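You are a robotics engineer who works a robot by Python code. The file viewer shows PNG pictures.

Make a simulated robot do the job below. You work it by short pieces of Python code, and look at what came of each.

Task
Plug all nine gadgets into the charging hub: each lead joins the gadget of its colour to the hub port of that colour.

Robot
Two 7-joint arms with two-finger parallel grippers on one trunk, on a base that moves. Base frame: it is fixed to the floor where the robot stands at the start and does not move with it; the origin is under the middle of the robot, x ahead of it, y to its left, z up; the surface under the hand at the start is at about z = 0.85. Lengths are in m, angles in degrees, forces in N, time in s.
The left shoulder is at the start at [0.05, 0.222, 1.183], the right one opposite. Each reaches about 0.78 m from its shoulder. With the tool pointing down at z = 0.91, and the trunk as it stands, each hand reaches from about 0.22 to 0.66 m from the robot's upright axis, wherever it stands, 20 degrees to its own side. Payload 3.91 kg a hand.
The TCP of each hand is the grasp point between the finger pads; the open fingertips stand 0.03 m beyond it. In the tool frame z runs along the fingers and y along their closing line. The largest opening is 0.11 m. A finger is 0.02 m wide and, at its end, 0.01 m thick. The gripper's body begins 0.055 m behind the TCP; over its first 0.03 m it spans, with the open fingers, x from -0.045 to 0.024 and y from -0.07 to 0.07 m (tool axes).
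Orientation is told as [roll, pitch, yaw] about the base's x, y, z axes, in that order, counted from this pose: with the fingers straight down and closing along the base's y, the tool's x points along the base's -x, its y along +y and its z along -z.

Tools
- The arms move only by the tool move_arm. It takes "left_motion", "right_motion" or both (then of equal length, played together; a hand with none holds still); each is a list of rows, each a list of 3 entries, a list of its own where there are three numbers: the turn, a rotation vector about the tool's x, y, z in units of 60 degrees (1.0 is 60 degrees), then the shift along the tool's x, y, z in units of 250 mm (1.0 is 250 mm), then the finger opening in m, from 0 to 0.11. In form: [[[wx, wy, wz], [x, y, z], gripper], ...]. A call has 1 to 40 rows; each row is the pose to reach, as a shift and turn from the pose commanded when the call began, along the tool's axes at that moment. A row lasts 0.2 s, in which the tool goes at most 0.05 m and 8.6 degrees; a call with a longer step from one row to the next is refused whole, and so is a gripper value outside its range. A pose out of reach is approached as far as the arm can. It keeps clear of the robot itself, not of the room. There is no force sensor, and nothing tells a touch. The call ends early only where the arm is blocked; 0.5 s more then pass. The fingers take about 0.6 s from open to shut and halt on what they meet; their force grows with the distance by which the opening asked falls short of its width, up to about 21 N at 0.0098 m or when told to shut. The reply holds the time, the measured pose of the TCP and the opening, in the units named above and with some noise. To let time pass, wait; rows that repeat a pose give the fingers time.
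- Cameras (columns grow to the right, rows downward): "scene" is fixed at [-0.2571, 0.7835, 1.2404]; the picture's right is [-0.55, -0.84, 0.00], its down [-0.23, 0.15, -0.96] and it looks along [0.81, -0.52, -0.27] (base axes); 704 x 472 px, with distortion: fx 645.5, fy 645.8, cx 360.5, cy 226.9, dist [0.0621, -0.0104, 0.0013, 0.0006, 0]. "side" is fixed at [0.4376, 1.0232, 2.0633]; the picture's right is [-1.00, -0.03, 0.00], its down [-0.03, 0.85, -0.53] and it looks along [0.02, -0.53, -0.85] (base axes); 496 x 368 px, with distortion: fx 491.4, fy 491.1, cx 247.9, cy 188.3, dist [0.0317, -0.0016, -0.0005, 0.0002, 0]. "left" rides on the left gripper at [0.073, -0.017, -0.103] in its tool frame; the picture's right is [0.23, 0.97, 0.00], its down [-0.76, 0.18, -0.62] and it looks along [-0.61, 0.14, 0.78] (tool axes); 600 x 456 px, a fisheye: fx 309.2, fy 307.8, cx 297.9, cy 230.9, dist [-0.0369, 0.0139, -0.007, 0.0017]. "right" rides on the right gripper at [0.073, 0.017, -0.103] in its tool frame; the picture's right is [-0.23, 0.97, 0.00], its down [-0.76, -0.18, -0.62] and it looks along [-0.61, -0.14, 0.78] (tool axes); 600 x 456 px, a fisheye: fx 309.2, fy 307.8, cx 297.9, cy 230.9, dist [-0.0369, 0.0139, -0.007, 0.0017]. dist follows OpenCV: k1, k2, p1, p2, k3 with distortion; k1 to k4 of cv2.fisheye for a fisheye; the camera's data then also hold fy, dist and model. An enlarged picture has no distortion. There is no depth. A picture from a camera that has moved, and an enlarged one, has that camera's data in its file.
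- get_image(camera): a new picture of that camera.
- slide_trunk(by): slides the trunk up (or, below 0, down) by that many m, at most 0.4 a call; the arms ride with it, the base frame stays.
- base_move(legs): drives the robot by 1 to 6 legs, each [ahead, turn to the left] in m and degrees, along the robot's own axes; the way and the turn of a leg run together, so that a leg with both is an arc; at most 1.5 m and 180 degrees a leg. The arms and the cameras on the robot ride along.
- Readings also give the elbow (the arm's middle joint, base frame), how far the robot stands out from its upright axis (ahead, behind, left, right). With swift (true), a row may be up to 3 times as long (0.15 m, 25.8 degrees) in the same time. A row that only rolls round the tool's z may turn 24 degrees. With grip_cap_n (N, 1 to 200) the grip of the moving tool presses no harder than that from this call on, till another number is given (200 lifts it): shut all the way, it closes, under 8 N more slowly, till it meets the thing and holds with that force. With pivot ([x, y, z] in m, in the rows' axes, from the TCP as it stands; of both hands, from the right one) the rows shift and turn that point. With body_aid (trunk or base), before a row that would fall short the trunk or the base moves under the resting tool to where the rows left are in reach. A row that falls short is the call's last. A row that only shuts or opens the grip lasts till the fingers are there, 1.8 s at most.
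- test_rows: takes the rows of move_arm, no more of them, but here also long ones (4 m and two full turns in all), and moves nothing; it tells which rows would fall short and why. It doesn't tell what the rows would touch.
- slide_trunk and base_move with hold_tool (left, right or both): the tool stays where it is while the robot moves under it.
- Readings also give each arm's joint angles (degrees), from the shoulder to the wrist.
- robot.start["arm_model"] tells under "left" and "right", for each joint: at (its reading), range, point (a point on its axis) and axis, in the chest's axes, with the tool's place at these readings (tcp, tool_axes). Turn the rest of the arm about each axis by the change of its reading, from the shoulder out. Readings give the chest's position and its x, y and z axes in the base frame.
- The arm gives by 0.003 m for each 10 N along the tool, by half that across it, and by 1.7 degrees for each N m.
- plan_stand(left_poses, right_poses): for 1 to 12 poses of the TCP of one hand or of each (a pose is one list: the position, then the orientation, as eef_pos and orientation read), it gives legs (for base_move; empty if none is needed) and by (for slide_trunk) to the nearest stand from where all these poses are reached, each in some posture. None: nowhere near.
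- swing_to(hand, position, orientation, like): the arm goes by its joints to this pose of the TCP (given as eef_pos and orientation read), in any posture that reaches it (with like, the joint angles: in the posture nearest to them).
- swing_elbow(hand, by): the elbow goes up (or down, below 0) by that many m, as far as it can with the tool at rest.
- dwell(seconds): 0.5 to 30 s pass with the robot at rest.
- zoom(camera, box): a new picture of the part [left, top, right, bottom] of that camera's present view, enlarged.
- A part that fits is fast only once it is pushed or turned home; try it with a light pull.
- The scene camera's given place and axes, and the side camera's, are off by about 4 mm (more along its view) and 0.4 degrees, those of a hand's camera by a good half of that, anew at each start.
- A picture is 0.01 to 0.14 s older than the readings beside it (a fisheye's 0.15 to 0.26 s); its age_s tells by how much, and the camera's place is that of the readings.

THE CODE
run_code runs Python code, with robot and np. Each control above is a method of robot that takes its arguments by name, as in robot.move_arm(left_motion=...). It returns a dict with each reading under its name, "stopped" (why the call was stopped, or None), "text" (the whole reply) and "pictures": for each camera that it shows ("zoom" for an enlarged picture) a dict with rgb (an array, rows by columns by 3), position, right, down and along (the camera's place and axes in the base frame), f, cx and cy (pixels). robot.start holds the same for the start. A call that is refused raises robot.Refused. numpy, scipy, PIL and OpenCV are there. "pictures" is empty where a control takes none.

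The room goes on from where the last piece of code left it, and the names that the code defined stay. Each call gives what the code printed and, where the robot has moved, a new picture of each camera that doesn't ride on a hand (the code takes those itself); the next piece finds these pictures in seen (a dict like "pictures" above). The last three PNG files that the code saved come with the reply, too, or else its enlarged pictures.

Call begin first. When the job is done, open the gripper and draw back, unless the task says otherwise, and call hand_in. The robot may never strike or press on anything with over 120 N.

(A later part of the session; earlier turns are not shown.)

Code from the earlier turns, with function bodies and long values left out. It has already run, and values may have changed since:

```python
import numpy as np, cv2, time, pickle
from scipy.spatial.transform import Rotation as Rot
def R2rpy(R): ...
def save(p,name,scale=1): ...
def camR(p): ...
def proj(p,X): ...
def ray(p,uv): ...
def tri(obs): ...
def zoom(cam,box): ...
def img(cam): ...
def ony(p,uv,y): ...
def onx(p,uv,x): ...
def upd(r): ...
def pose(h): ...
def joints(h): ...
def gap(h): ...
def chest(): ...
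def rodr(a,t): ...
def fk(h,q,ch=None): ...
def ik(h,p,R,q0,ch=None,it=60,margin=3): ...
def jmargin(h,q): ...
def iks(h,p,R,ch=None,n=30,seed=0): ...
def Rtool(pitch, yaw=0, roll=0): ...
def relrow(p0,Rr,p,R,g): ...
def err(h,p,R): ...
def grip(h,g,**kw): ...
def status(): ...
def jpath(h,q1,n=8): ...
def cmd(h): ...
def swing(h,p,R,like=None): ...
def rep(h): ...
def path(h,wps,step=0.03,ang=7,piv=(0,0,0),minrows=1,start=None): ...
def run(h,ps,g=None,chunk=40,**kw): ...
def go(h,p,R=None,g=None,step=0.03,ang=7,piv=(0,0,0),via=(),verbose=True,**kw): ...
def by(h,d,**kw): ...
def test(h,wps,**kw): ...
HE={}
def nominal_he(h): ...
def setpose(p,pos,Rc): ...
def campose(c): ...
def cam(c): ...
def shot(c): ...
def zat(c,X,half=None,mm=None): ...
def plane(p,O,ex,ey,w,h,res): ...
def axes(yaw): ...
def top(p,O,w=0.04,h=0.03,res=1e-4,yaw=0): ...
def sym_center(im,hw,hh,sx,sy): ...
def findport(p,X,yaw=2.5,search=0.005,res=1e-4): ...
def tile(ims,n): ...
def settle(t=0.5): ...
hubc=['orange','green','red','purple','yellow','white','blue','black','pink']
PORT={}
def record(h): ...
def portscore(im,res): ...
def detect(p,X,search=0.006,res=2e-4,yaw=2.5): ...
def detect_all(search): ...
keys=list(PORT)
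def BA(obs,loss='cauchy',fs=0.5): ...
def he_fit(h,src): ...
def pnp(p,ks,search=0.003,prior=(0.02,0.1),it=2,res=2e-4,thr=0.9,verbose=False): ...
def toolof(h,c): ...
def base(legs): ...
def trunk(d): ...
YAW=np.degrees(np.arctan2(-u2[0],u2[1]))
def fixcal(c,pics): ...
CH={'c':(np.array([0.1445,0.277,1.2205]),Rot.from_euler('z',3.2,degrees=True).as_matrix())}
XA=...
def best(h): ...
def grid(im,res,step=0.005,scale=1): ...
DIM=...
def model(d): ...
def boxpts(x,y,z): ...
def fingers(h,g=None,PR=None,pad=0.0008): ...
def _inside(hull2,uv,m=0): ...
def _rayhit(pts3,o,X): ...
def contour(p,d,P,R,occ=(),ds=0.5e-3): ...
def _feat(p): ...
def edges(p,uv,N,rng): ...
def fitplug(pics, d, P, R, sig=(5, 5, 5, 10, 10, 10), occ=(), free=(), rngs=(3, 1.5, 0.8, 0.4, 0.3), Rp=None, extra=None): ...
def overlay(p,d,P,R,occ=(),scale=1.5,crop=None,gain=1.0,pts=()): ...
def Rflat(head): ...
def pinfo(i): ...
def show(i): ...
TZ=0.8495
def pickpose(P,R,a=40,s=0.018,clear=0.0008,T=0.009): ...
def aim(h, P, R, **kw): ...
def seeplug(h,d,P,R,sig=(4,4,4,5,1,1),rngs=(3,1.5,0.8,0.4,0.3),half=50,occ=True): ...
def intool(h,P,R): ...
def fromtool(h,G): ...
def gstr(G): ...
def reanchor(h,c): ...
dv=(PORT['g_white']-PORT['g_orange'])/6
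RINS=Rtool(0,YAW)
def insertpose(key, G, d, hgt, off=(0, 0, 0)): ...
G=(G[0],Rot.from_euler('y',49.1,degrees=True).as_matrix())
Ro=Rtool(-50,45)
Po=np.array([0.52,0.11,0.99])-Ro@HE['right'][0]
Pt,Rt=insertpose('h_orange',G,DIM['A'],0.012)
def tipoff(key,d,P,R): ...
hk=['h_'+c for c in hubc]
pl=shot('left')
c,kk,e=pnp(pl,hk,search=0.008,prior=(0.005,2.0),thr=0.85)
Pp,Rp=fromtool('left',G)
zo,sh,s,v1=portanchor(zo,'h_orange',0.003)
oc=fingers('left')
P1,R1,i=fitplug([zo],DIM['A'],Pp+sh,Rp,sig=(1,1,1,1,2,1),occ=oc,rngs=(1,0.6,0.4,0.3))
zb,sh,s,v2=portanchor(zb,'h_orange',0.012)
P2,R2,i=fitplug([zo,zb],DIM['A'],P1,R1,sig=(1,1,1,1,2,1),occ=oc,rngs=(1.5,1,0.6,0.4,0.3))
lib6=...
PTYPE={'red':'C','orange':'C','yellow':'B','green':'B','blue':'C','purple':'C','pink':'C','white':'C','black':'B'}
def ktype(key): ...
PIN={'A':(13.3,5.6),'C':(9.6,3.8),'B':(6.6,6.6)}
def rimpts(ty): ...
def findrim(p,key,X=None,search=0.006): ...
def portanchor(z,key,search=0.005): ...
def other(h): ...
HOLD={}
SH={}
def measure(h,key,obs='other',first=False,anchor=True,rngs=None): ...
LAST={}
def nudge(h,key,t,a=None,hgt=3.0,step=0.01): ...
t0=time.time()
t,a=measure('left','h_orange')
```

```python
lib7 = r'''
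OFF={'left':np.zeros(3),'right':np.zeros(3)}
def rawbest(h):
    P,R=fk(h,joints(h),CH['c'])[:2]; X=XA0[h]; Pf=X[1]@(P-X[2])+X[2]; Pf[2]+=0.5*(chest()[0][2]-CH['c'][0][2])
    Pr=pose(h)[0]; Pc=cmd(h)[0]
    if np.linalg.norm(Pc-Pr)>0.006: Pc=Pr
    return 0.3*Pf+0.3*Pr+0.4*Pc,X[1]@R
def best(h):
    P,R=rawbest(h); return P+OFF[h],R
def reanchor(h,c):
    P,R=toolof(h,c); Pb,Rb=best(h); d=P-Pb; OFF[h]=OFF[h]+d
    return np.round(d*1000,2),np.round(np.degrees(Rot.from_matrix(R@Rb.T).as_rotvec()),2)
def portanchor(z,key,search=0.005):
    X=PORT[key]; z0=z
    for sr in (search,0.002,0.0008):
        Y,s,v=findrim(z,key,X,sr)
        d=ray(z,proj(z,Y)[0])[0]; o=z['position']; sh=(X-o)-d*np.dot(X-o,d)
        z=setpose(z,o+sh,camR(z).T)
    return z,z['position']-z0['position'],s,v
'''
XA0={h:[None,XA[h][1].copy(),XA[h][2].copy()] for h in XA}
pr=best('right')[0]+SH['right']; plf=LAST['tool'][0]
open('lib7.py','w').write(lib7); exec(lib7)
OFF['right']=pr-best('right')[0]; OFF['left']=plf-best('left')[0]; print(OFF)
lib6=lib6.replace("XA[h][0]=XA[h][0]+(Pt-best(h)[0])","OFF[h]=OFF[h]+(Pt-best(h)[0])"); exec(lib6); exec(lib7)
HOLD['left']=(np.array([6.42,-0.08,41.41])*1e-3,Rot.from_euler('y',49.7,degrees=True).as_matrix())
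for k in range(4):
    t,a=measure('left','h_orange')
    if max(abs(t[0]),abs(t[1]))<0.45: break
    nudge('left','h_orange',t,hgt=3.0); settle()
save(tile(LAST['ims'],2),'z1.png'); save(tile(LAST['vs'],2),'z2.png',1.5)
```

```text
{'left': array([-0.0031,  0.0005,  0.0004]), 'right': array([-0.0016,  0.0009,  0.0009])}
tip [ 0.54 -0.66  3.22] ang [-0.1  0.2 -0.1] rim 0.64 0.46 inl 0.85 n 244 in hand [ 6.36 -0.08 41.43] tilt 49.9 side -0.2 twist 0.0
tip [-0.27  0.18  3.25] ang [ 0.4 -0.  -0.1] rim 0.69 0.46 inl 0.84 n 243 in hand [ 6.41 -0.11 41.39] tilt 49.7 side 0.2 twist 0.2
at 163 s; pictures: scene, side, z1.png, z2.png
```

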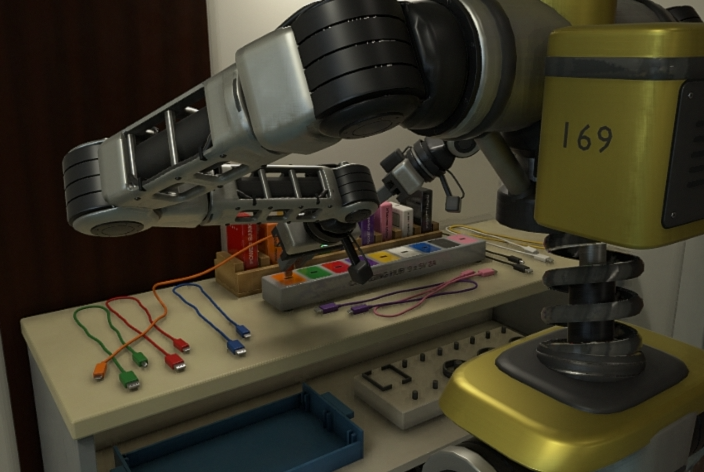

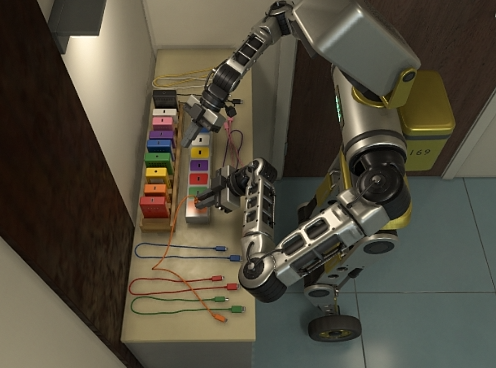

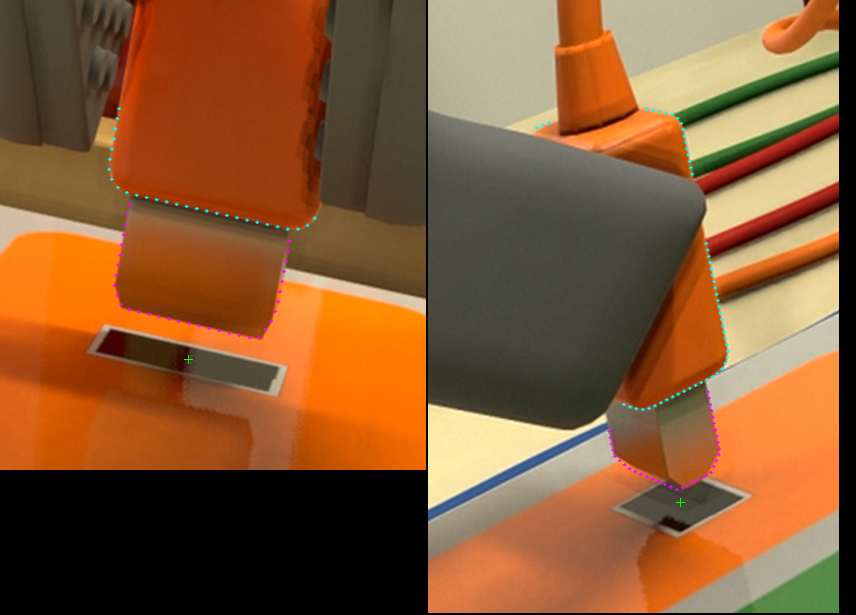

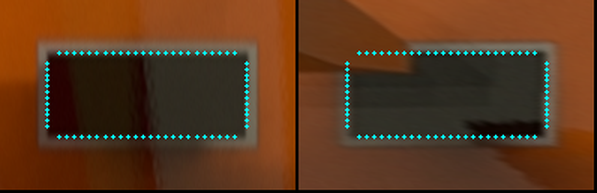

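```python
lib8 = r'''
def track(h,key,dz=None,obs='other'):
    d=DIM[ktype(key)]; ob=other(h) if obs=='other' else obs; fx,fy=axes(YAW)
    slab=boxpts((-0.02,0.02),(-0.012,0.012),(-0.03,0.0003))@np.array([fx,fy,[0,0,1]])+PORT[key]
    Pp,Rp=fromtool(h,HOLD[h]); zo=zat(h,Pp,50); oc=fingers(h)
    P,R,i=fitplug([zo],d,Pp,Rp,sig=(0.5,0.5,1,1,2,1),occ=oc+[slab+[0,0,0.001]],rngs=(1,0.5,0.3)); Gn=intool(h,P,R)
    zb=zat(ob,PORT[key]+[0,0,0.012],36 if ob in('left','right') else 50); zb=setpose(zb,zb['position']+SH[ob],camR(zb).T)
    res=[]
    for k in(-4,-2,0,2):
        Pk=np.r_[PORT[key][:2],P[2]+k*1e-3]
        Pq,Rq,iq=fitplug([zb],d,Pk,R,sig=(1.5,0.2,1.5,0.3,2,0.3),occ=[o+Pk-P for o in oc]+[slab],rngs=(1.2,0.6,0.3))
        res.append((iq['inl']*iq['n'],Pq,Rq,iq))
    _,Pq,Rq,iq=max(res,key=lambda r:r[0]); t,a=tipoff(key,d,Pq,Rq)
    print('tip',np.round(t,2),'shoulder %.2f'%(t[2]+d['l']),'ang',np.round(a,1),'inl %.2f n %d'%(iq['inl'],iq['n']),gstr(Gn),'read-cmd',err(h,*cmd(h))[0])
    ims=[overlay(zo,d,P,R,oc+[slab],gain=1.7,scale=1.2,crop=110)[::-1,::-1],overlay(zb,d,Pq,Rq,[o+Pq-P for o in oc]+[slab],gain=1.7,pts=[PORT[key]],scale=1.6,crop=110)[::(-1 if ob in('left','right') else 1),::(-1 if ob in('left','right') else 1)]]
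    LAST.update(t=t,a=a,ims=ims,G=Gn); return t,a
'''
open('lib8.py','w').write(lib8); exec(lib8)
by('left',(0,0,-0.006),step=0.002,verbose=False); settle()
t,a=track('left','h_orange'); save(tile(LAST['ims'],2),'z1.png')
```

```text
tip [ 0.05  0.05 -1.18] shoulder 7.82 ang [ 0.2 -0.1  0.1] inl 0.96 n 116 in hand [ 6.37 -0.07 41.44] tilt 49.7 side 0.2 twist -0.2 read-cmd [-0.25  2.89  0.09]
at 165 s; pictures: scene, side, z1.png
```

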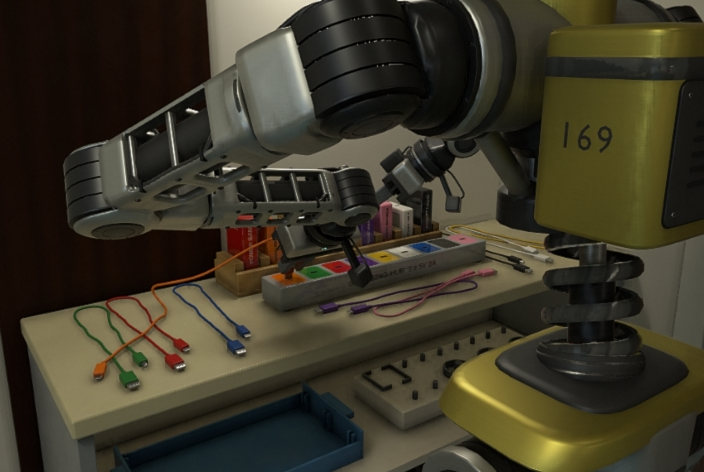

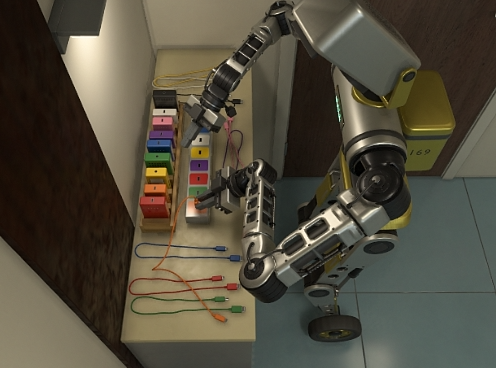

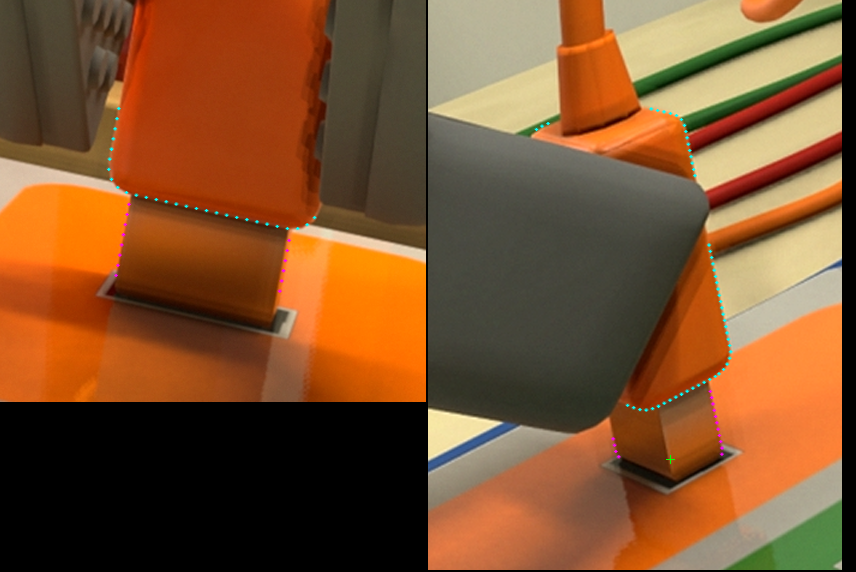

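```python
ims=[]
for k in range(4):
    by('left',(0,0,-0.003 if k<3 else -0.002),step=0.002,verbose=False); settle()
    t,a=track('left','h_orange'); ims+=LAST['ims']
    if abs(a[1])>4: break
save(tile(ims,4),'z1.png',0.9)
```

```text
tip [ 0.55  0.03 -2.84] shoulder 6.16 ang [ 0.1 -0.2  0.1] inl 0.98 n 113 in hand [ 6.38 -0.08 41.42] tilt 49.7 side 0.1 twist -0.1 read-cmd [-0.35  2.19  1.99]
tip [ 0.25  0.02 -4.01] shoulder 4.99 ang [ 0.1 -0.4  0.1] inl 1.00 n 102 in hand [ 6.39 -0.1  41.38] tilt 49.7 side 0.1 twist 0.0 read-cmd [-1.45  2.29  4.09]
tip [ 0.22 -0.01 -6.92] shoulder 2.08 ang [-0.1 -0.4  0.1] inl 0.99 n 97 in hand [ 6.27 -0.09 41.3 ] tilt 49.8 side 0.0 twist 0.0 read-cmd [-2.05  2.39  3.79]
tip [ 0.42 -0.02 -8.52] shoulder 0.48 ang [-0.1 -0.2  0. ] inl 0.93 n 96 in hand [ 6.42 -0.08 41.41] tilt 49.7 side 0.0 twist -0.0 read-cmd [-1.45  2.69  4.89]
at 169 s; pictures: scene, side, z1.png
```

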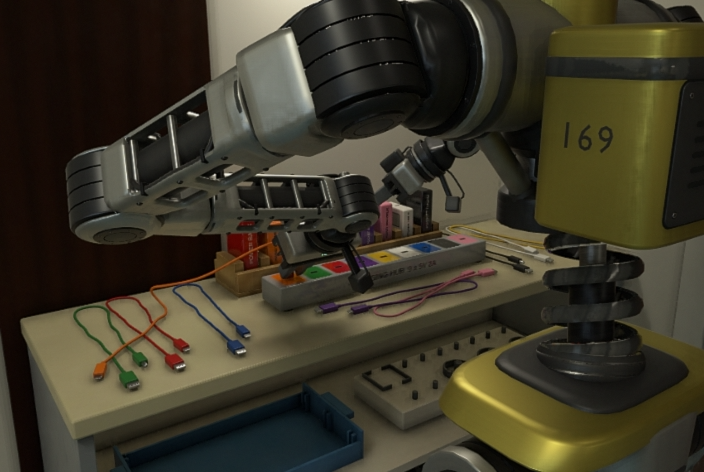

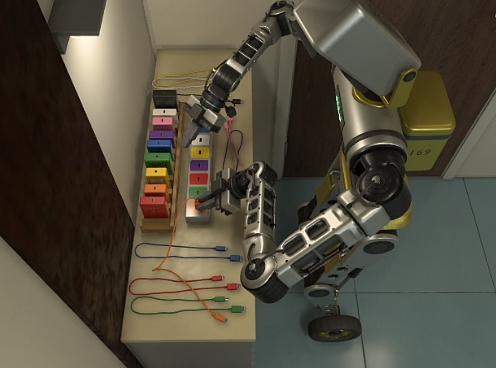

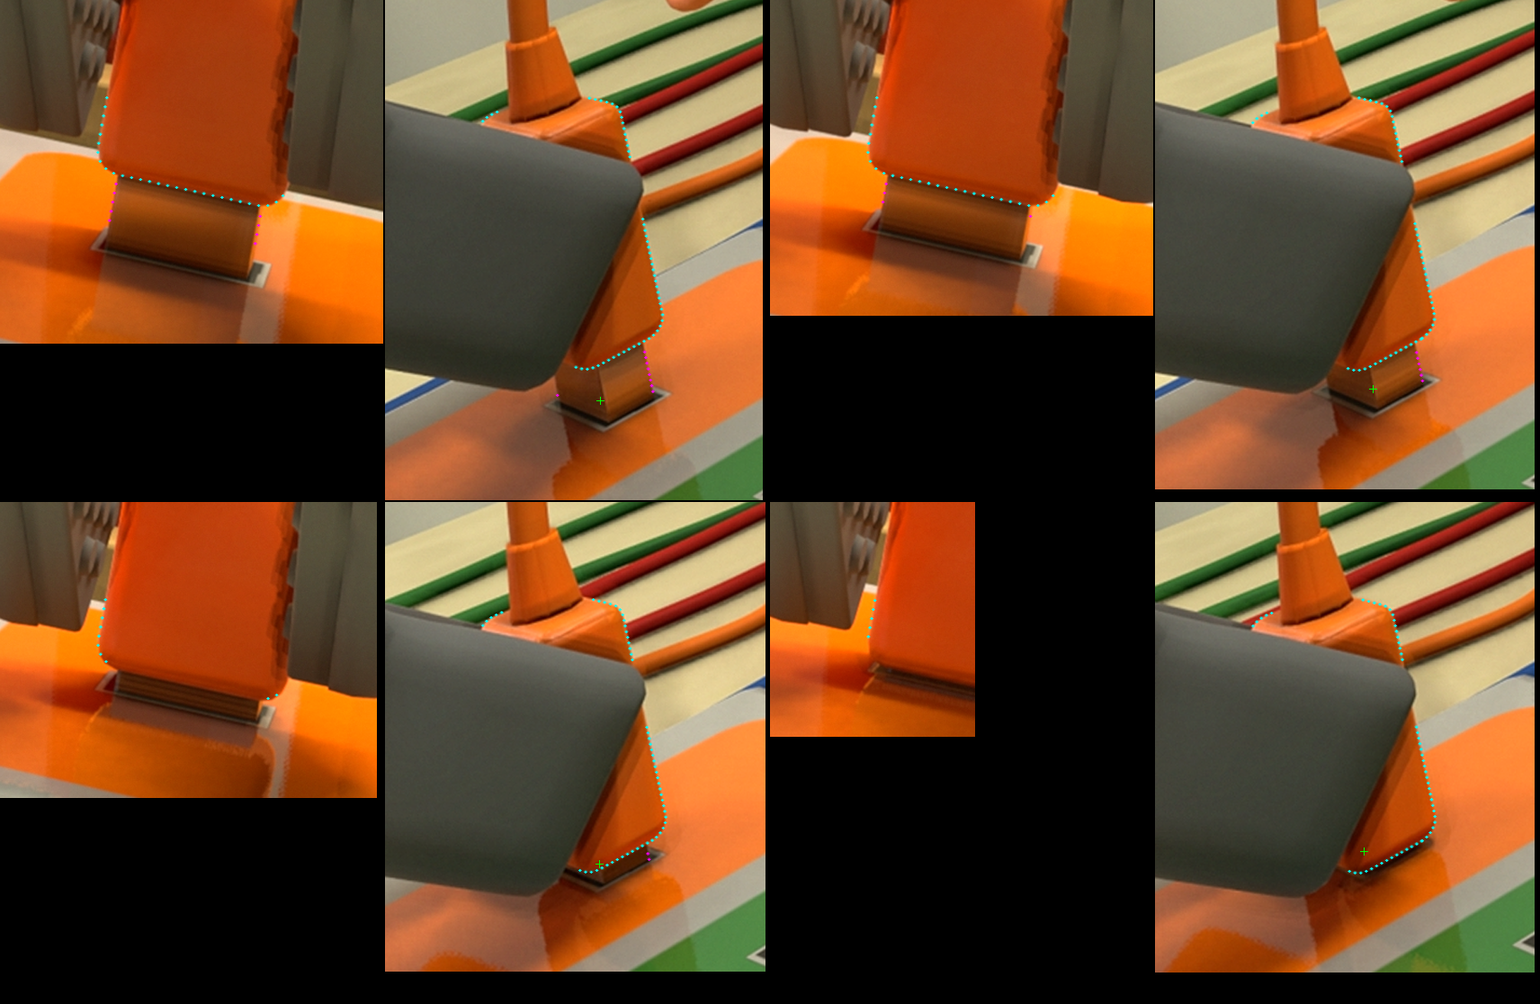

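```python
ims=[]
for dz in (-0.002,-0.001,0.007,0.0015,0.001):
    by('left',(0,0,dz),step=0.002,verbose=False); settle(); print(dz)
    t,a=track('left','h_orange'); ims+=LAST['ims'][1:]
save(tile(ims,5),'z1.png',0.8)
```

```text
-0.002
tip [ 0.31 -0.03 -9.24] shoulder -0.24 ang [-0.2 -0.3  0. ] inl 0.97 n 71 in hand [ 6.3  -0.09 41.32] tilt 49.7 side -0.0 twist 0.0 read-cmd [-0.85  1.29  6.09]
-0.001
tip [ 0.42 -0.03 -8.13] shoulder 0.87 ang [-0.1 -0.7  0.1] inl 0.75 n 93 in hand [ 6.42 -0.08 41.41] tilt 49.7 side -0.0 twist -0.0 read-cmd [-0.95  1.19  6.99]
0.007
tip [-0.05 -0.03 -8.28] shoulder 0.72 ang [-0.1  0.2  0. ] inl 0.85 n 84 in hand [ 6.31 -0.08 41.33] tilt 49.7 side -0.0 twist 0.0 read-cmd [-0.45  1.29  0.49]
0.0015
tip [-0.15 -0.01 -8.18] shoulder 0.82 ang [-0.1  0.5 -0. ] inl 0.78 n 90 in hand [ 6.3  -0.08 41.32] tilt 49.7 side -0.0 twist 0.0 read-cmd [-0.35  1.69 -1.21]
0.001
tip [ 1.04  0.01 -8.51] shoulder 0.49 ang [0.1 0.7 0.1] inl 0.95 n 101 in hand [ 6.35 -0.08 41.33] tilt 49.7 side 0.1 twist 0.0 read-cmd [ 0.75  1.09 -1.71]
at 174 s; pictures: scene, side, z1.png
```

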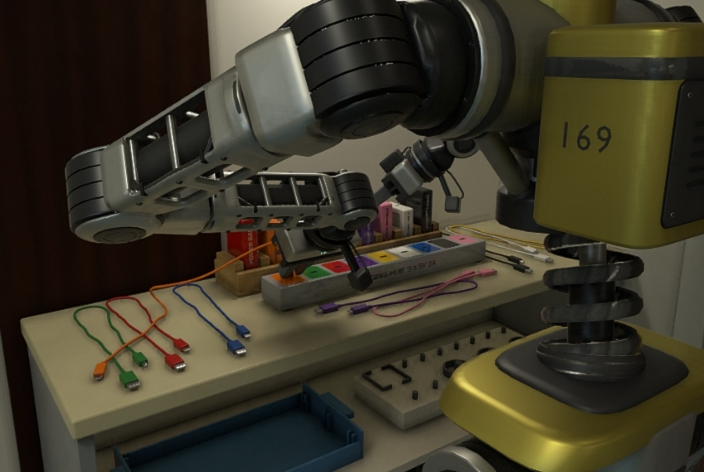

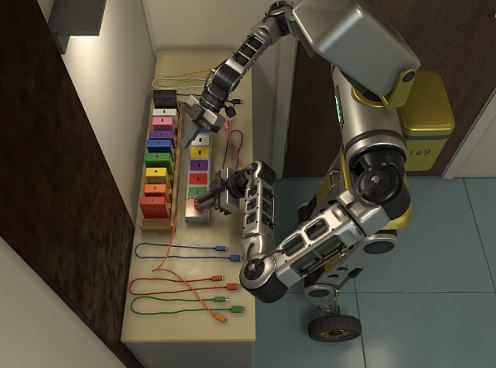

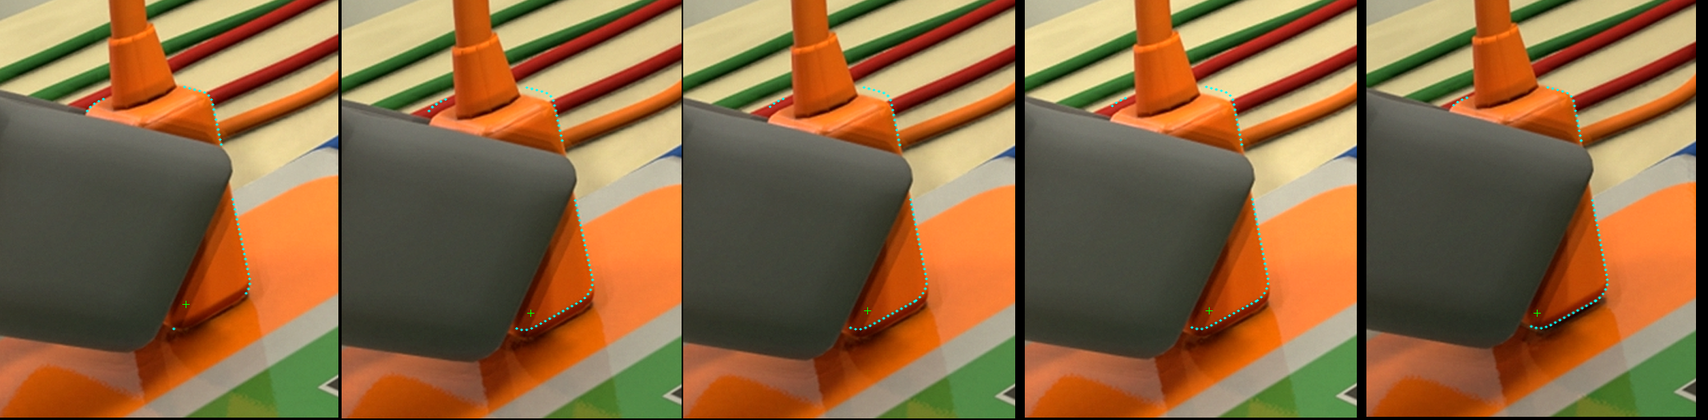

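```python
by('left',(-0.0005,0,-0.007),step=0.002,verbose=False); by('left',(0,0,0.004),step=0.002,verbose=False)
grip('left',0.028); settle()
by('left',-0.05*cmd('left')[1][:,2],step=0.01); settle()
zo=zat('left',PORT['h_orange']+[0,0,0.01],50); zb=zat('right',PORT['h_orange']+[0,0,0.01],36)
save(tile([np.clip(q['rgb'][::-1,::-1]*1.5,0,255).astype(np.uint8) for q in (zo,zb)],2),'z1.png')
pl=shot('left'); c,kk,e=pnp(pl,keys,search=0.008,prior=(0.005,2.0),thr=0.85); print(kk,np.round(e,2),(c['position']-pl['position'])*1000); save(pl,'l.png',1.3)
```

```text
left cmd [0.5314 0.3559 0.9527] [ -0.  -49.9   2.9] err [-0.56  2.52  0.68] [-0.18 -0.13 -0.63] gap 0.0276 q [ 62.5  28.3 -98.7 128.4   8.2 -97.8  98.5] elb [0.41 0.64 1.09]
['h_red', 'h_purple', 'h_yellow', 'h_white'] [0.11 0.2  0.07 0.23] [1.7804 0.5563 0.0478]
at 179 s; pictures: scene, side, z1.png, l.png
```

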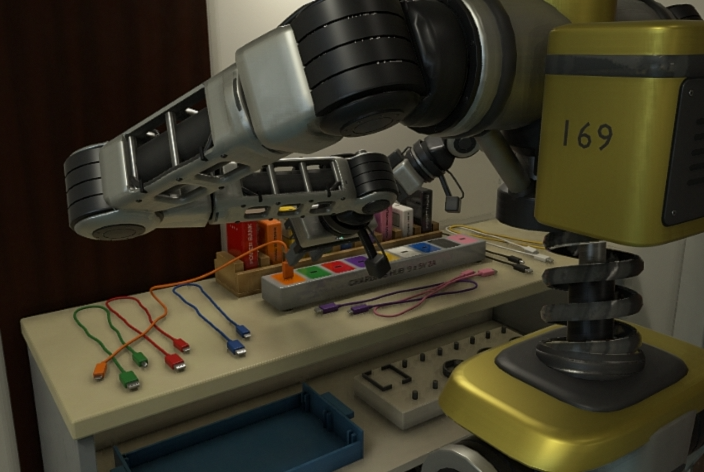

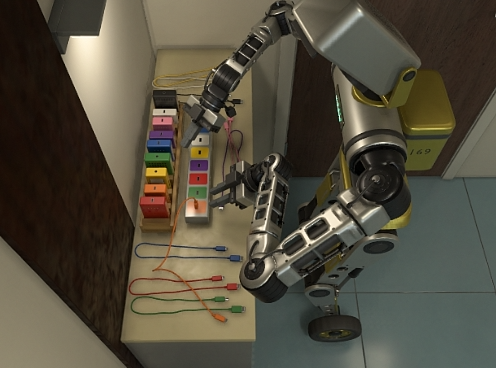

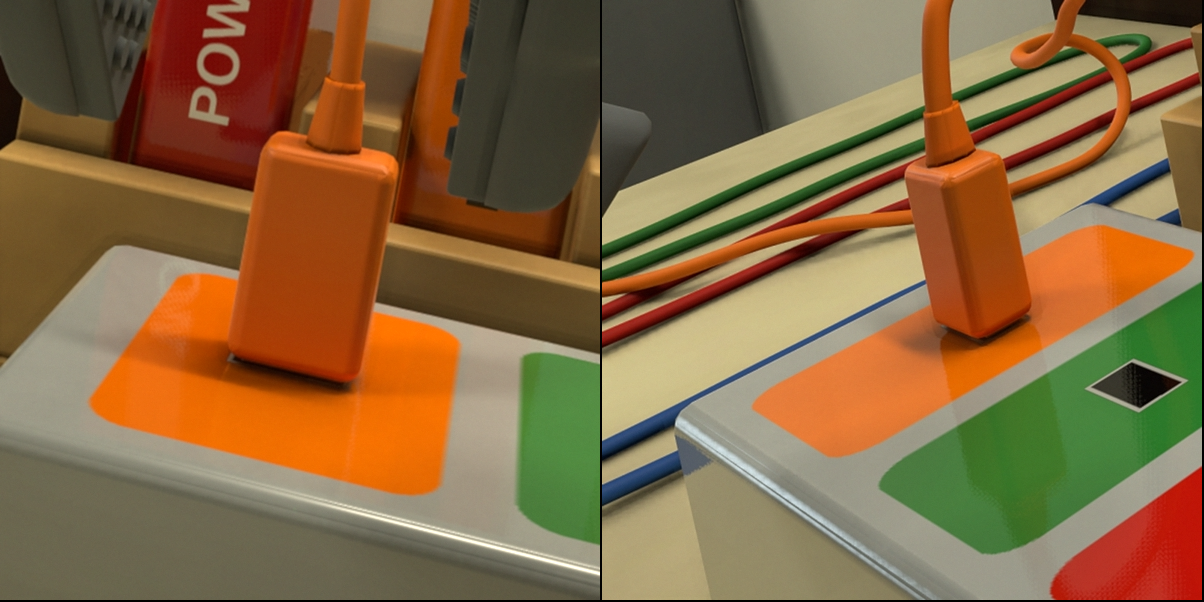

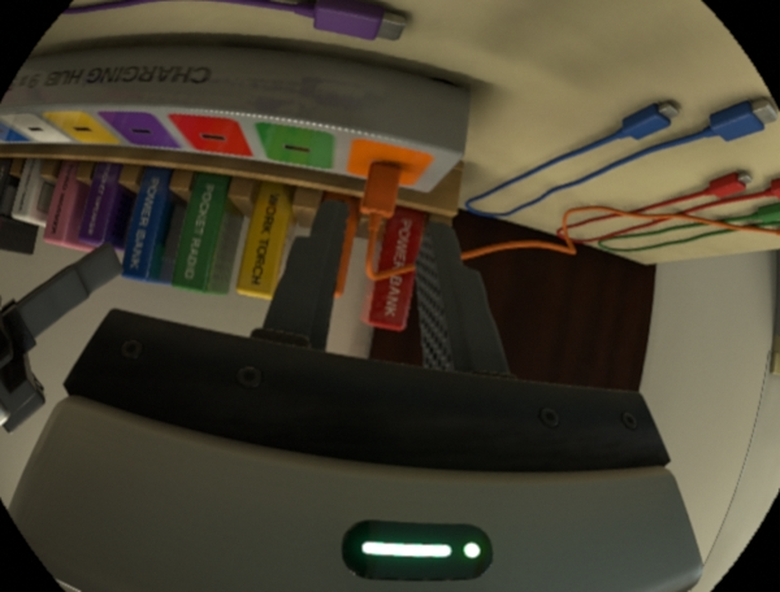

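```python
lib9 = r'''
REF=dict(orange=(170,80,25),red=(130,22,20),green=(35,88,35),blue=(28,65,125),purple=(75,36,105),pink=(175,98,108),yellow=(175,140,25),white=(180,174,150),black=(32,32,28),table=(155,140,95))
def likel(im,col):
    a=im.astype(np.float32)+8; ch=lambda v:v/v.sum(-1,keepdims=True)
    d=np.linalg.norm(ch(a)-ch(np.array(REF[col],np.float32)+8),axis=-1); L=a.mean(-1); med=np.median(L[L>12])
    if col=='black': return np.clip((0.55*med-L)/(0.15*med),0,1)*(L>8.5)*np.exp(-(d/0.09)**2)
    if col=='white': return np.exp(-(d/0.035)**2)*np.clip((L-0.9*med)/(0.2*med),0,1)
    dt=np.linalg.norm(ch(np.array(REF['table'],np.float32)+8)-ch(np.array(REF[col],np.float32)+8))
    return np.exp(-(d/(0.55*dt))**2)
def locate(p,col,ty,X,head=None,rad=0.04,dh=60):
    d=DIM[ty]; res=5e-4; O=np.array([X[0],X[1],TZ+0.007]); im=plane(p,O,(1,0,0),(0,1,0),2*rad+0.05,2*rad+0.05,res); Lk=likel(im,col); n=45
    yy,xx=np.mgrid[-n:n+1,-n:n+1]*res*1000; bst=None; H=im.shape[0]; Y,Xg=np.mgrid[0:H,0:H]; ok=np.hypot(Xg-H//2,Y-H//2)*res<rad
    for hd in (np.arange(0,360,4) if head is None else head+np.arange(-dh,dh+1,3)):
        c,s=np.cos(np.radians(hd)),np.sin(np.radians(hd)); u=xx*c+yy*s; v=np.abs(-xx*s+yy*c)
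        ins=(np.abs(u)<d['L']/2-0.5)&(v<d['W']/2-0.5); tail=(u<-d['L']/2)&(u>-d['L']/2-8)&(v<2)
        out=(u<d['L']/2+5)&(u>-d['L']/2-5)&(v<d['W']/2+4)&~((np.abs(u)<d['L']/2+0.7)&(v<d['W']/2+0.7))&~((u<0)&(v<4))
        K=(ins/ins.sum()+0.2*tail/tail.sum()-0.9*out/out.sum()).astype(np.float32)
        Sx=cv2.filter2D(Lk.astype(np.float32),-1,K); Sx[~ok]=-9; k=np.unravel_index(Sx.argmax(),Sx.shape)
        if bst is None or Sx[k]>bst[0]: bst=(Sx[k],hd,k)
    s,hd,k=bst; R=Rflat(hd); C=O+np.array([k[1]-H//2,k[0]-H//2,0])*res; C[2]=TZ+0.0045
    P=C+R[:,2]*d['L']/2e3; print('located',col,ty,np.round(P,4),'head',hd,'score %.2f'%s); return P,R
def headof(R): return np.degrees(np.arctan2(R[1,2],R[0,2]))
def attitude(R): return 'head %.1f rise %.1f roll %.1f'%(headof(R),np.degrees(np.arcsin(R[2,2])),np.degrees(np.arcsin(R[2,1])))
PK={}
def prepick(h,col,ty,P,R,a=40,g=None,via=(),hgt=0.05,reloc=True):
    d=DIM[ty]; Pt,Rt=pickpose(P,R,a); g=d['W']*1e-3+0.012 if g is None else g
    Pb,Rb=best(h); Pc,Rc=cmd(h); tgt=(Pt+[0,0,hgt]+Pc-Pb,Rt@Rb.T@Rc)
    tx=test(h,list(via)+[tgt,(tgt[0]-[0,0,hgt],tgt[1])])
    if 'every row' not in tx: print(tx); raise RuntimeError('reach')
    go(h,*tgt,g=max(g,0.04),via=via); settle()
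    z=zat(h,P-0.01*R[:,2],70)
    if reloc: P,R=locate(z,col,ty,P-0.013*R[:,2],headof(R),0.015,24)
    P,R,i=fitplug([z],d,P,R,sig=(2.5,3,3,5,2,3),occ=fingers(h),rngs=(2,1.2,0.8,0.4,0.3)); print(np.round(P,4),attitude(R),pinfo(i))
    PK[h]=dict(P=P,R=R,a=a,g=g,ty=ty,col=col); return overlay(z,d,P,R,fingers(h),crop=150,gain=1.3)
def pick(h,s=0.018,clear=0.0008,lift=0.03):
    k=PK[h]; d=DIM[k['ty']]; P,R=k['P'],k['R']; ims=[]
    for hg in (0.012,0.003):
        Pt,Rt=pickpose(P,R,k['a'],s,clear); aim(h,Pt+[0,0,hg],Rt,g=k['g'],verbose=False,step=0.012); settle()
        z=zat(h,P-0.008*R[:,2],50); P,R,i=fitplug([z],d,P,R,sig=(2,2,2,3,1,2),occ=fingers(h),rngs=(2,1,0.5,0.3,0.3)); print(np.round(P,4),attitude(R),pinfo(i))
        if i['inl']<0.6: save(overlay(z,d,P,R,fingers(h),crop=150,gain=1.3),'bad.png'); raise RuntimeError('poor fit')
    ims.append(overlay(z,d,P,R,fingers(h),crop=90,gain=1.3,scale=1.1))
    Pt,Rt=pickpose(P,R,k['a'],s,clear); print('last step',np.round((Pt-best(h)[0])*1000,1)); aim(h,Pt,cmd(h)[1]@cmd(h)[1].T@best(h)[1],verbose=False)
    print('gap',grip(h,0.0)); G=intool(h,P,R)
    tl=np.arctan2(G[1][0,2],G[1][2,2]); G=(G[0]*[1,0,1],Rot.from_euler('y',tl).as_matrix())
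    by(h,(0,0,lift),step=0.012,verbose=False); settle(); HOLD[h]=G; ims.append(inhand(h,k['ty'])); return tile(ims,2)
def inhand(h,ty,sig=(1.5,0.7,2,1.5,4,1.5)):
    d=DIM[ty]; P,R=fromtool(h,HOLD[h]); z=zat(h,P-0.008*R[:,2],50); oc=fingers(h)
    P,R,i=fitplug([z],d,P,R,sig=sig,occ=oc,rngs=(1.5,0.8,0.4,0.3)); G=intool(h,P,R); print(gstr(G),'gap',gap(h),pinfo(i))
    if i['inl']>0.6: HOLD[h]=(G[0],Rot.from_euler('y',np.arctan2(G[1][0,2],G[1][2,2])).as_matrix())
    return overlay(z,d,P,R,oc,crop=90,gain=1.3,scale=1.1)
'''
open('lib9.py','w').write(lib9); exec(lib9)
by('left',(-0.01,0,0.08))
sdz=zat('side',(0.53,0.64,0.855),50)
P,R=locate(sdz,'orange','C',(0.52,0.655))
ov=prepick('left','orange','C',P,R,via=[((0.53,0.55,1.05),Rtool(-10,0))])
save(ov,'z1.png')
```

```text
left cmd [0.5214 0.3559 1.0327] [ -0.  -49.9   2.9] err [ 0.04  1.52 -0.32] [-0.05 -0.22 -0.58] gap 0.0276 q [  68.9   26.8  -88.7  136.6   20.4 -108.3   95.2] elb [0.43 0.63 1.12]
located orange C [0.4998 0.6604 0.854 ] head 160 score 1.10
left cmd [0.5313 0.6492 0.9296] [  0.2  40.  -19.9] err [2.13 1.62 1.35] [-0.04 -0.02 -0.18] gap 0.04 q [  78.2   43.5  -99.5   70.7   90.7 -110.5    4.9] elb [0.4  0.7  1.17]
located orange C [0.4988 0.6579 0.854 ] head 160.0 score 1.14
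[0.4987 0.6581 0.8518] head 159.7 rise -2.2 roll 0.1 x [-2.16  0.14  0.18 -0.26 -2.2  -0.12] sd [0.65 0.06 0.13 0.19 1.01 0.8 ] n 174 inl 0.94 med 0.014
at 184 s; pictures: scene, side, z1.png
```

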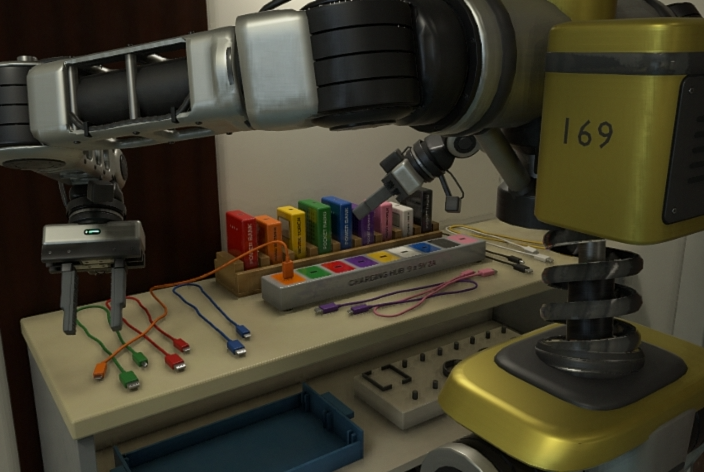

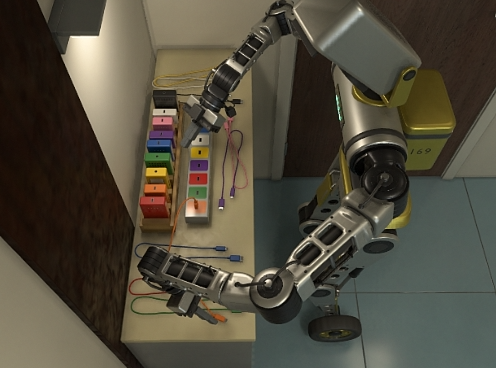

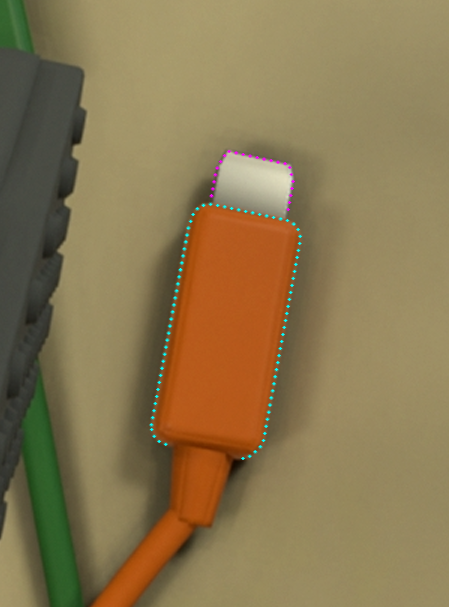

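```python
lib9=lib9.replace("def pick(h,s=0.018,clear=0.0008,lift=0.03):","def pick(h,s=0.018,clear=0.0008,lift=0.03,side=0.0):").replace("aim(h,Pt+[0,0,hg],Rt,","aim(h,Pt+[0,0,hg]+side*Rt[:,1],Rt,").replace("Pt,Rt=pickpose(P,R,k['a'],s,clear); print('last step'","Pt,Rt=pickpose(P,R,k['a'],s,clear); k['z']=z; k['P'],k['R']=P,R; Pt=Pt+side*Rt[:,1]; print('last step'")
pk=dict(PK); exec(lib9); PK.update(pk)
PK['left']['g']=0.019; PK['left']['R']=Rflat(159.7)
ov=pick('left',side=0.001); save(ov,'z1.png')
k=PK['left']; P,R,i=fitplug([k['z']],DIM['C'],k['P'],Rflat(headof(k['R'])),sig=(2,2,2,3,0.01,0.01),free=('W','r','w','l','lc','ci'),rngs=(0.5,0.3,0.3)); show(i)
```

```text
[0.5    0.6576 0.8539] head 160.0 rise -0.5 roll -0.9 x [ 2.07 -0.05 -1.48  0.26 -0.55  0.88] sd [0.62 0.07 0.14 0.25 0.87 0.95] n 145 inl 0.84 med 0.020
[0.5006 0.658  0.854 ] head 159.9 rise -1.2 roll -1.1 x [ 0.13  0.6  -0.38 -0.09 -0.61  0.25] sd [0.54 0.07 0.13 0.23 0.83 0.84] n 162 inl 0.82 med 0.014
last step [ 0.7 -0.1 -3. ]
gap 0.0111
in hand [ 6.87  0.19 39.41] tilt 46.7 side 0.5 twist -0.2 gap 0.0111 x [-0.43  0.19  0.31 -0.49 -2.24 -0.23] sd [0.73 0.11 0.23 0.58 0.96 1.33] n 67 inl 0.87 med 0.018
x [ 0.54 -0.02 -0.04 -0.02 -0.   -0.    0.08  0.05 -0.47 -0.4  -0.13 -0.27] sd [1.   0.1  0.19 0.18 0.01 0.01 0.08 0.22 0.2  0.16 0.72 0.25] n 174 inl 0.97 med 0.010 {'W': 12.08, 'T': 9.2, 'L': 26.0, 'r': 2.05, 'w': 7.93, 't': 2.7, 'l': 6.3, 'lc': 1.87, 'ci': 0.48}
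at 189 s; pictures: scene, side, z1.png
```

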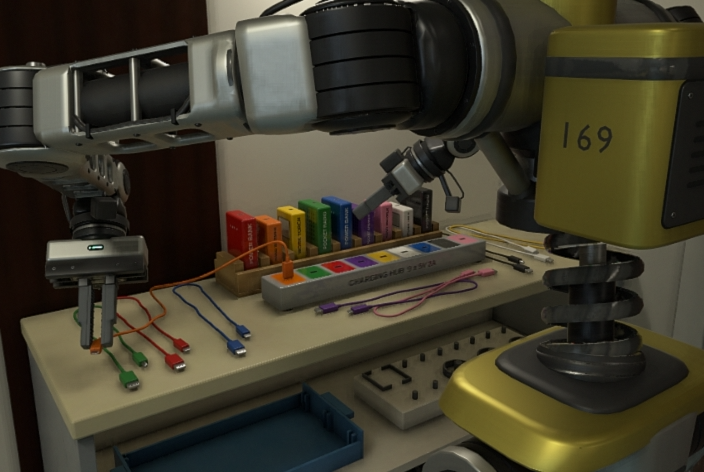

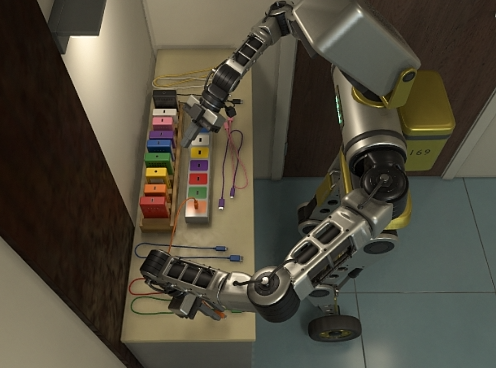

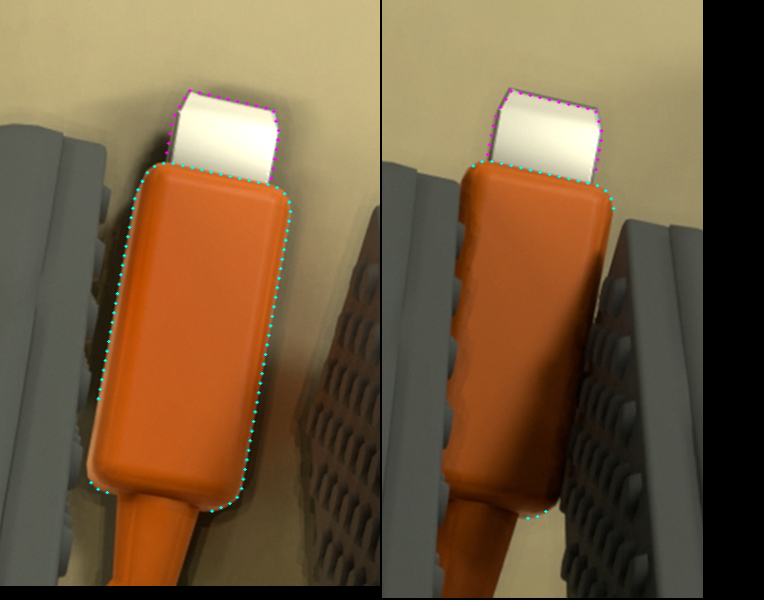

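```python
DIM['C']=dict(W=12,T=9,L=26,r=2,w=8.3,t=2.6,l=6.5,lc=1.9,ci=0.65)
HOLD['left']=(HOLD['left'][0]*[1,0,1],Rot.from_euler('y',49.3,degrees=True).as_matrix())
def tocmd(h,P,R):
    Pb,Rb=best(h); Pc,Rc=cmd(h); return P-OFF[h],R@Rb.T@Rc
def obspose(ob,key,off=None,yaw=48,pitch=-50):
    s=1 if ob=='right' else -1
    off=((-0.11,0.24,0.115) if key[0]=='g' else (-0.08,0.25,0.105)) if off is None else off
    Ro=Rtool(pitch,s*yaw); return PORT[key]+np.array([off[0],-s*off[1],off[2]])-Ro@HE[ob][0],Ro
def safego(h,wps,**kw):
    tx=test(h,wps)
    if 'every row' not in tx: print(tx); raise RuntimeError('reach')
    return go(h,*wps[-1],via=wps[:-1],**kw)
def hover(h,key,via=(),hgt=0.012,above=0.03):
    d=DIM[ktype(key)]; Pt,Rt=insertpose(key,HOLD[h],d,hgt); Pt,Rt=tocmd(h,Pt,Rt)
    safego(h,list(via)+[(Pt+[0,0,above],Rt),(Pt,Rt)],step=0.02,ang=6); settle()
Po,Ro=obspose('right','g_orange'); print(Po)
safego('right',[(cmd('right')[0]+[0,0,0.08],None),(Po,Ro)])
hover('left','g_orange',via=[((0.54,0.60,1.0),Rtool(10,-10)),((0.58,0.50,1.06),Rtool(-45,2.5)),((0.64,0.40,1.06),Rtool(-49,2.5))])
t,a=measure('left','g_orange',first=True)
save(tile(LAST['ims'],2),'z1.png'); save(tile(LAST['vs'],2),'z2.png',1.5); save(shot('right')['rgb'][::-1,::-1],'r.png',1.3)
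```

```text
[0.6904 0.19   1.0615]
right cmd [0.6904 0.19   1.0615] [  0. -50.  48.] err [ 1.99  2.3  -0.62] [0.22 0.24 0.38] gap 0.0 q [ 63.3  47.2 -62.4 104.1  68.7 -51.4   7.6] elb [ 0.41 -0.13  1.13]
left cmd [0.6787 0.3439 1.0075] [ -0.1 -49.4   2.9] err [-1.56  0.43  0.5 ] [-0.1  -0.35 -0.69] gap 0.0111 q [ 80.9  22.7 -95.9 102.8  29.4 -77.6  89.2] elb [0.46 0.61 1.17]
tip [-1.09  0.68 13.31] ang [ 0.3  0.5 -0.1] rim 0.61 0.79 inl 0.97 n 139 in hand [ 7.18  0.17 39.51] tilt 49.8 side 0.4 twist 0.0
at 197 s; pictures: scene, side, z1.png, z2.png, r.png
```

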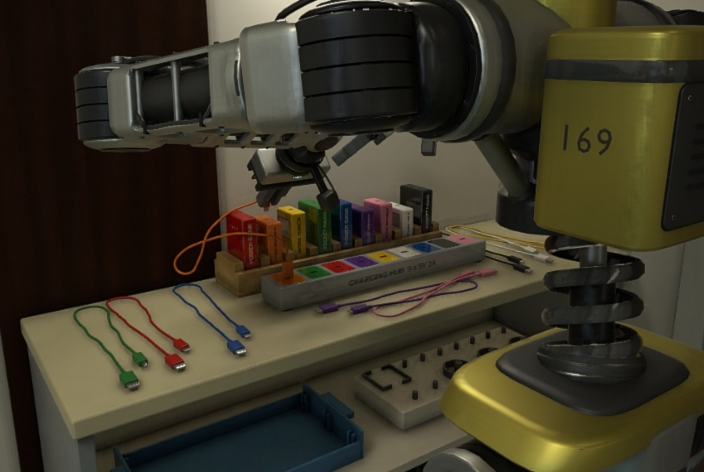

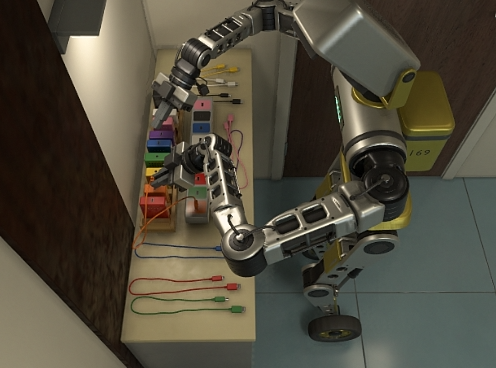

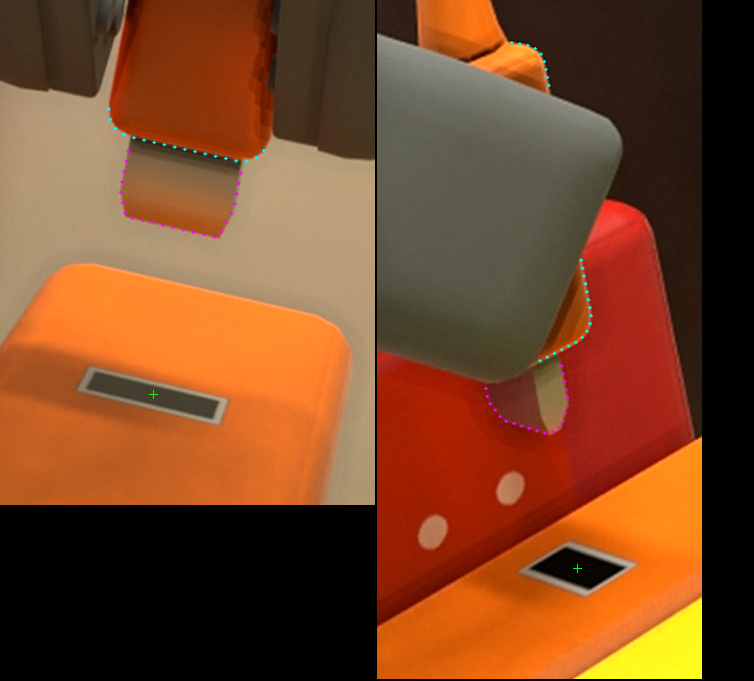

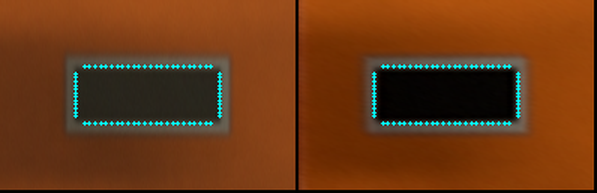

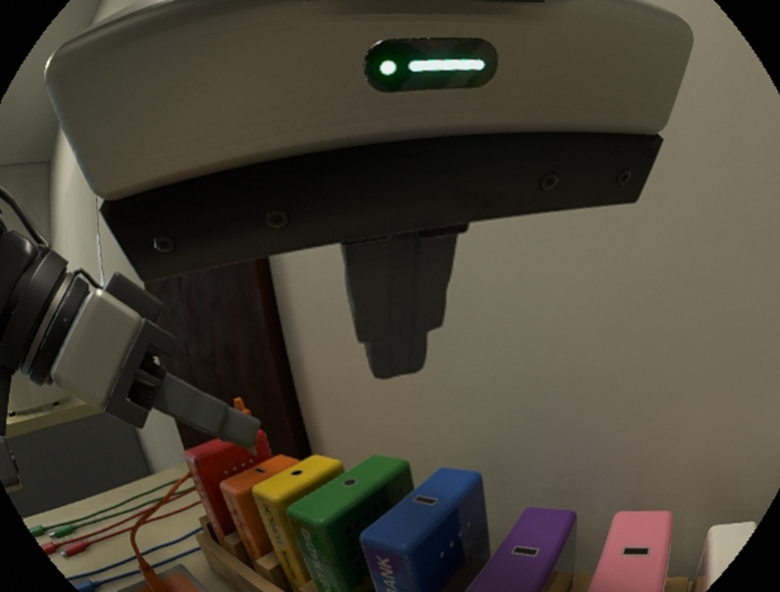

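```python
lib10 = r'''
def centre(h,key,t,a,tol=0.45,hgt=3.2,obs='other'):
    for k in range(7):
        nudge(h,key,t*([1,1,1] if k<2 else [0.8,0.8,1]),a if k==0 else None,hgt=hgt); settle()
        t,a=measure(h,key,obs=obs,anchor=False)
        if max(abs(t[0]),abs(t[1]))<tol+0.04*k and t[2]<hgt+1.5: break
    return t,a
def seat(h,key,t,obs='other',maxlag=7.0):
    d=DIM[ktype(key)]; z0=cmd(h)[0][2]*1000-t[2]; ims=[]; czs=[-3.0,-6.5,-d['l']-2.5]
    for cz in czs:
        by(h,(0,0,(z0+cz)*1e-3-cmd(h)[0][2]),step=0.002,verbose=False); settle()
        t,a=track(h,key,obs=obs); lag=t[2]-cz; print('   cz %.1f lag %.1f'%(cz,lag)); ims.append(LAST['ims'][1])
        if (cz<=-3 and t[2]>-0.6) or abs(a[1])>4 or lag>maxlag: SEAT.update(z0=z0,ims=ims); print('NOT GOING IN'); return False
    SEAT.update(z0=z0,ims=ims); return True
SEAT={}
def press(h,key,cz,obs='other'):
    by(h,(0,0,(SEAT['z0']+cz)*1e-3-cmd(h)[0][2]),step=0.002,verbose=False); settle()
    t,a=track(h,key,obs=obs); print('   cz %.1f lag %.1f'%(cz,t[2]-cz)); SEAT['ims'].append(LAST['ims'][1]); return t,a
def release(h,key,back=0.05,obs='other'):
    d=DIM[ktype(key)]
    by(h,(0,0,(SEAT['z0']-d['l']-1.0)*1e-3-cmd(h)[0][2]),step=0.002,verbose=False)
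    grip(h,d['W']*1e-3+0.012); by(h,-back*cmd(h)[1][:,2],step=0.01,verbose=False); settle(); ob=other(h) if obs=='other' else obs
    zs=[zat(h,PORT[key]+[0,0,0.008],36),zat(ob,PORT[key]+[0,0,0.008],26 if ob in('left','right') else 50)]
    return tile([np.clip(q['rgb'][::-1,::-1]*1.5,0,255).astype(np.uint8) for q in zs],2)
'''
open('lib10.py','w').write(lib10); exec(lib10)
PIN['C']=(9.4,3.6)
t,a=centre('left','g_orange',t,a)
if max(abs(t[0]),abs(t[1]))<0.7: ok=seat('left','g_orange',t); save(tile(SEAT['ims'],4),'z1.png')
```

```text
tip [-0.53 -0.07  4.01] ang [-0.   0.2 -0. ] rim 0.37 0.00 inl 0.90 n 138 in hand [ 7.13  0.15 39.49] tilt 50.1 side 0.3 twist -0.1
tip [0.15 1.   2.94] ang [ 0.1  0.1 -0.1] rim 0.29 0.00 inl 0.98 n 138 in hand [ 7.16  0.13 39.5 ] tilt 49.9 side 0.4 twist 0.0
tip [ 0.34 -0.45  2.99] ang [-0.   0.2 -0.1] rim 0.29 0.00 inl 0.98 n 138 in hand [ 7.16  0.13 39.5 ] tilt 50.1 side 0.4 twist 0.1
tip [ 0.83  0.   -1.22] shoulder 5.28 ang [ 0.1 -0.1  0. ] inl 0.84 n 56 in hand [ 7.11  0.13 39.49] tilt 49.9 side 0.5 twist -0.1 read-cmd [-0.91  0.2   2.07]
   cz -3.0 lag 1.8
tip [ 0.78 -0.01 -1.7 ] shoulder 4.80 ang [ 0.1 -0.6  0.1] inl 0.84 n 55 in hand [ 7.1   0.14 39.5 ] tilt 49.9 side 0.5 twist -0.1 read-cmd [-2.01 -0.4   5.77]
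   cz -6.5 lag 4.8
tip [ 1.12 -0.01 -3.4 ] shoulder 3.10 ang [ 0.  -0.5  0. ] inl 0.74 n 53 in hand [ 7.12  0.11 39.48] tilt 49.9 side 0.4 twist -0.0 read-cmd [-1.31  0.3   5.77]
   cz -9.0 lag 5.6
at 204 s; pictures: scene, side, z1.png
```

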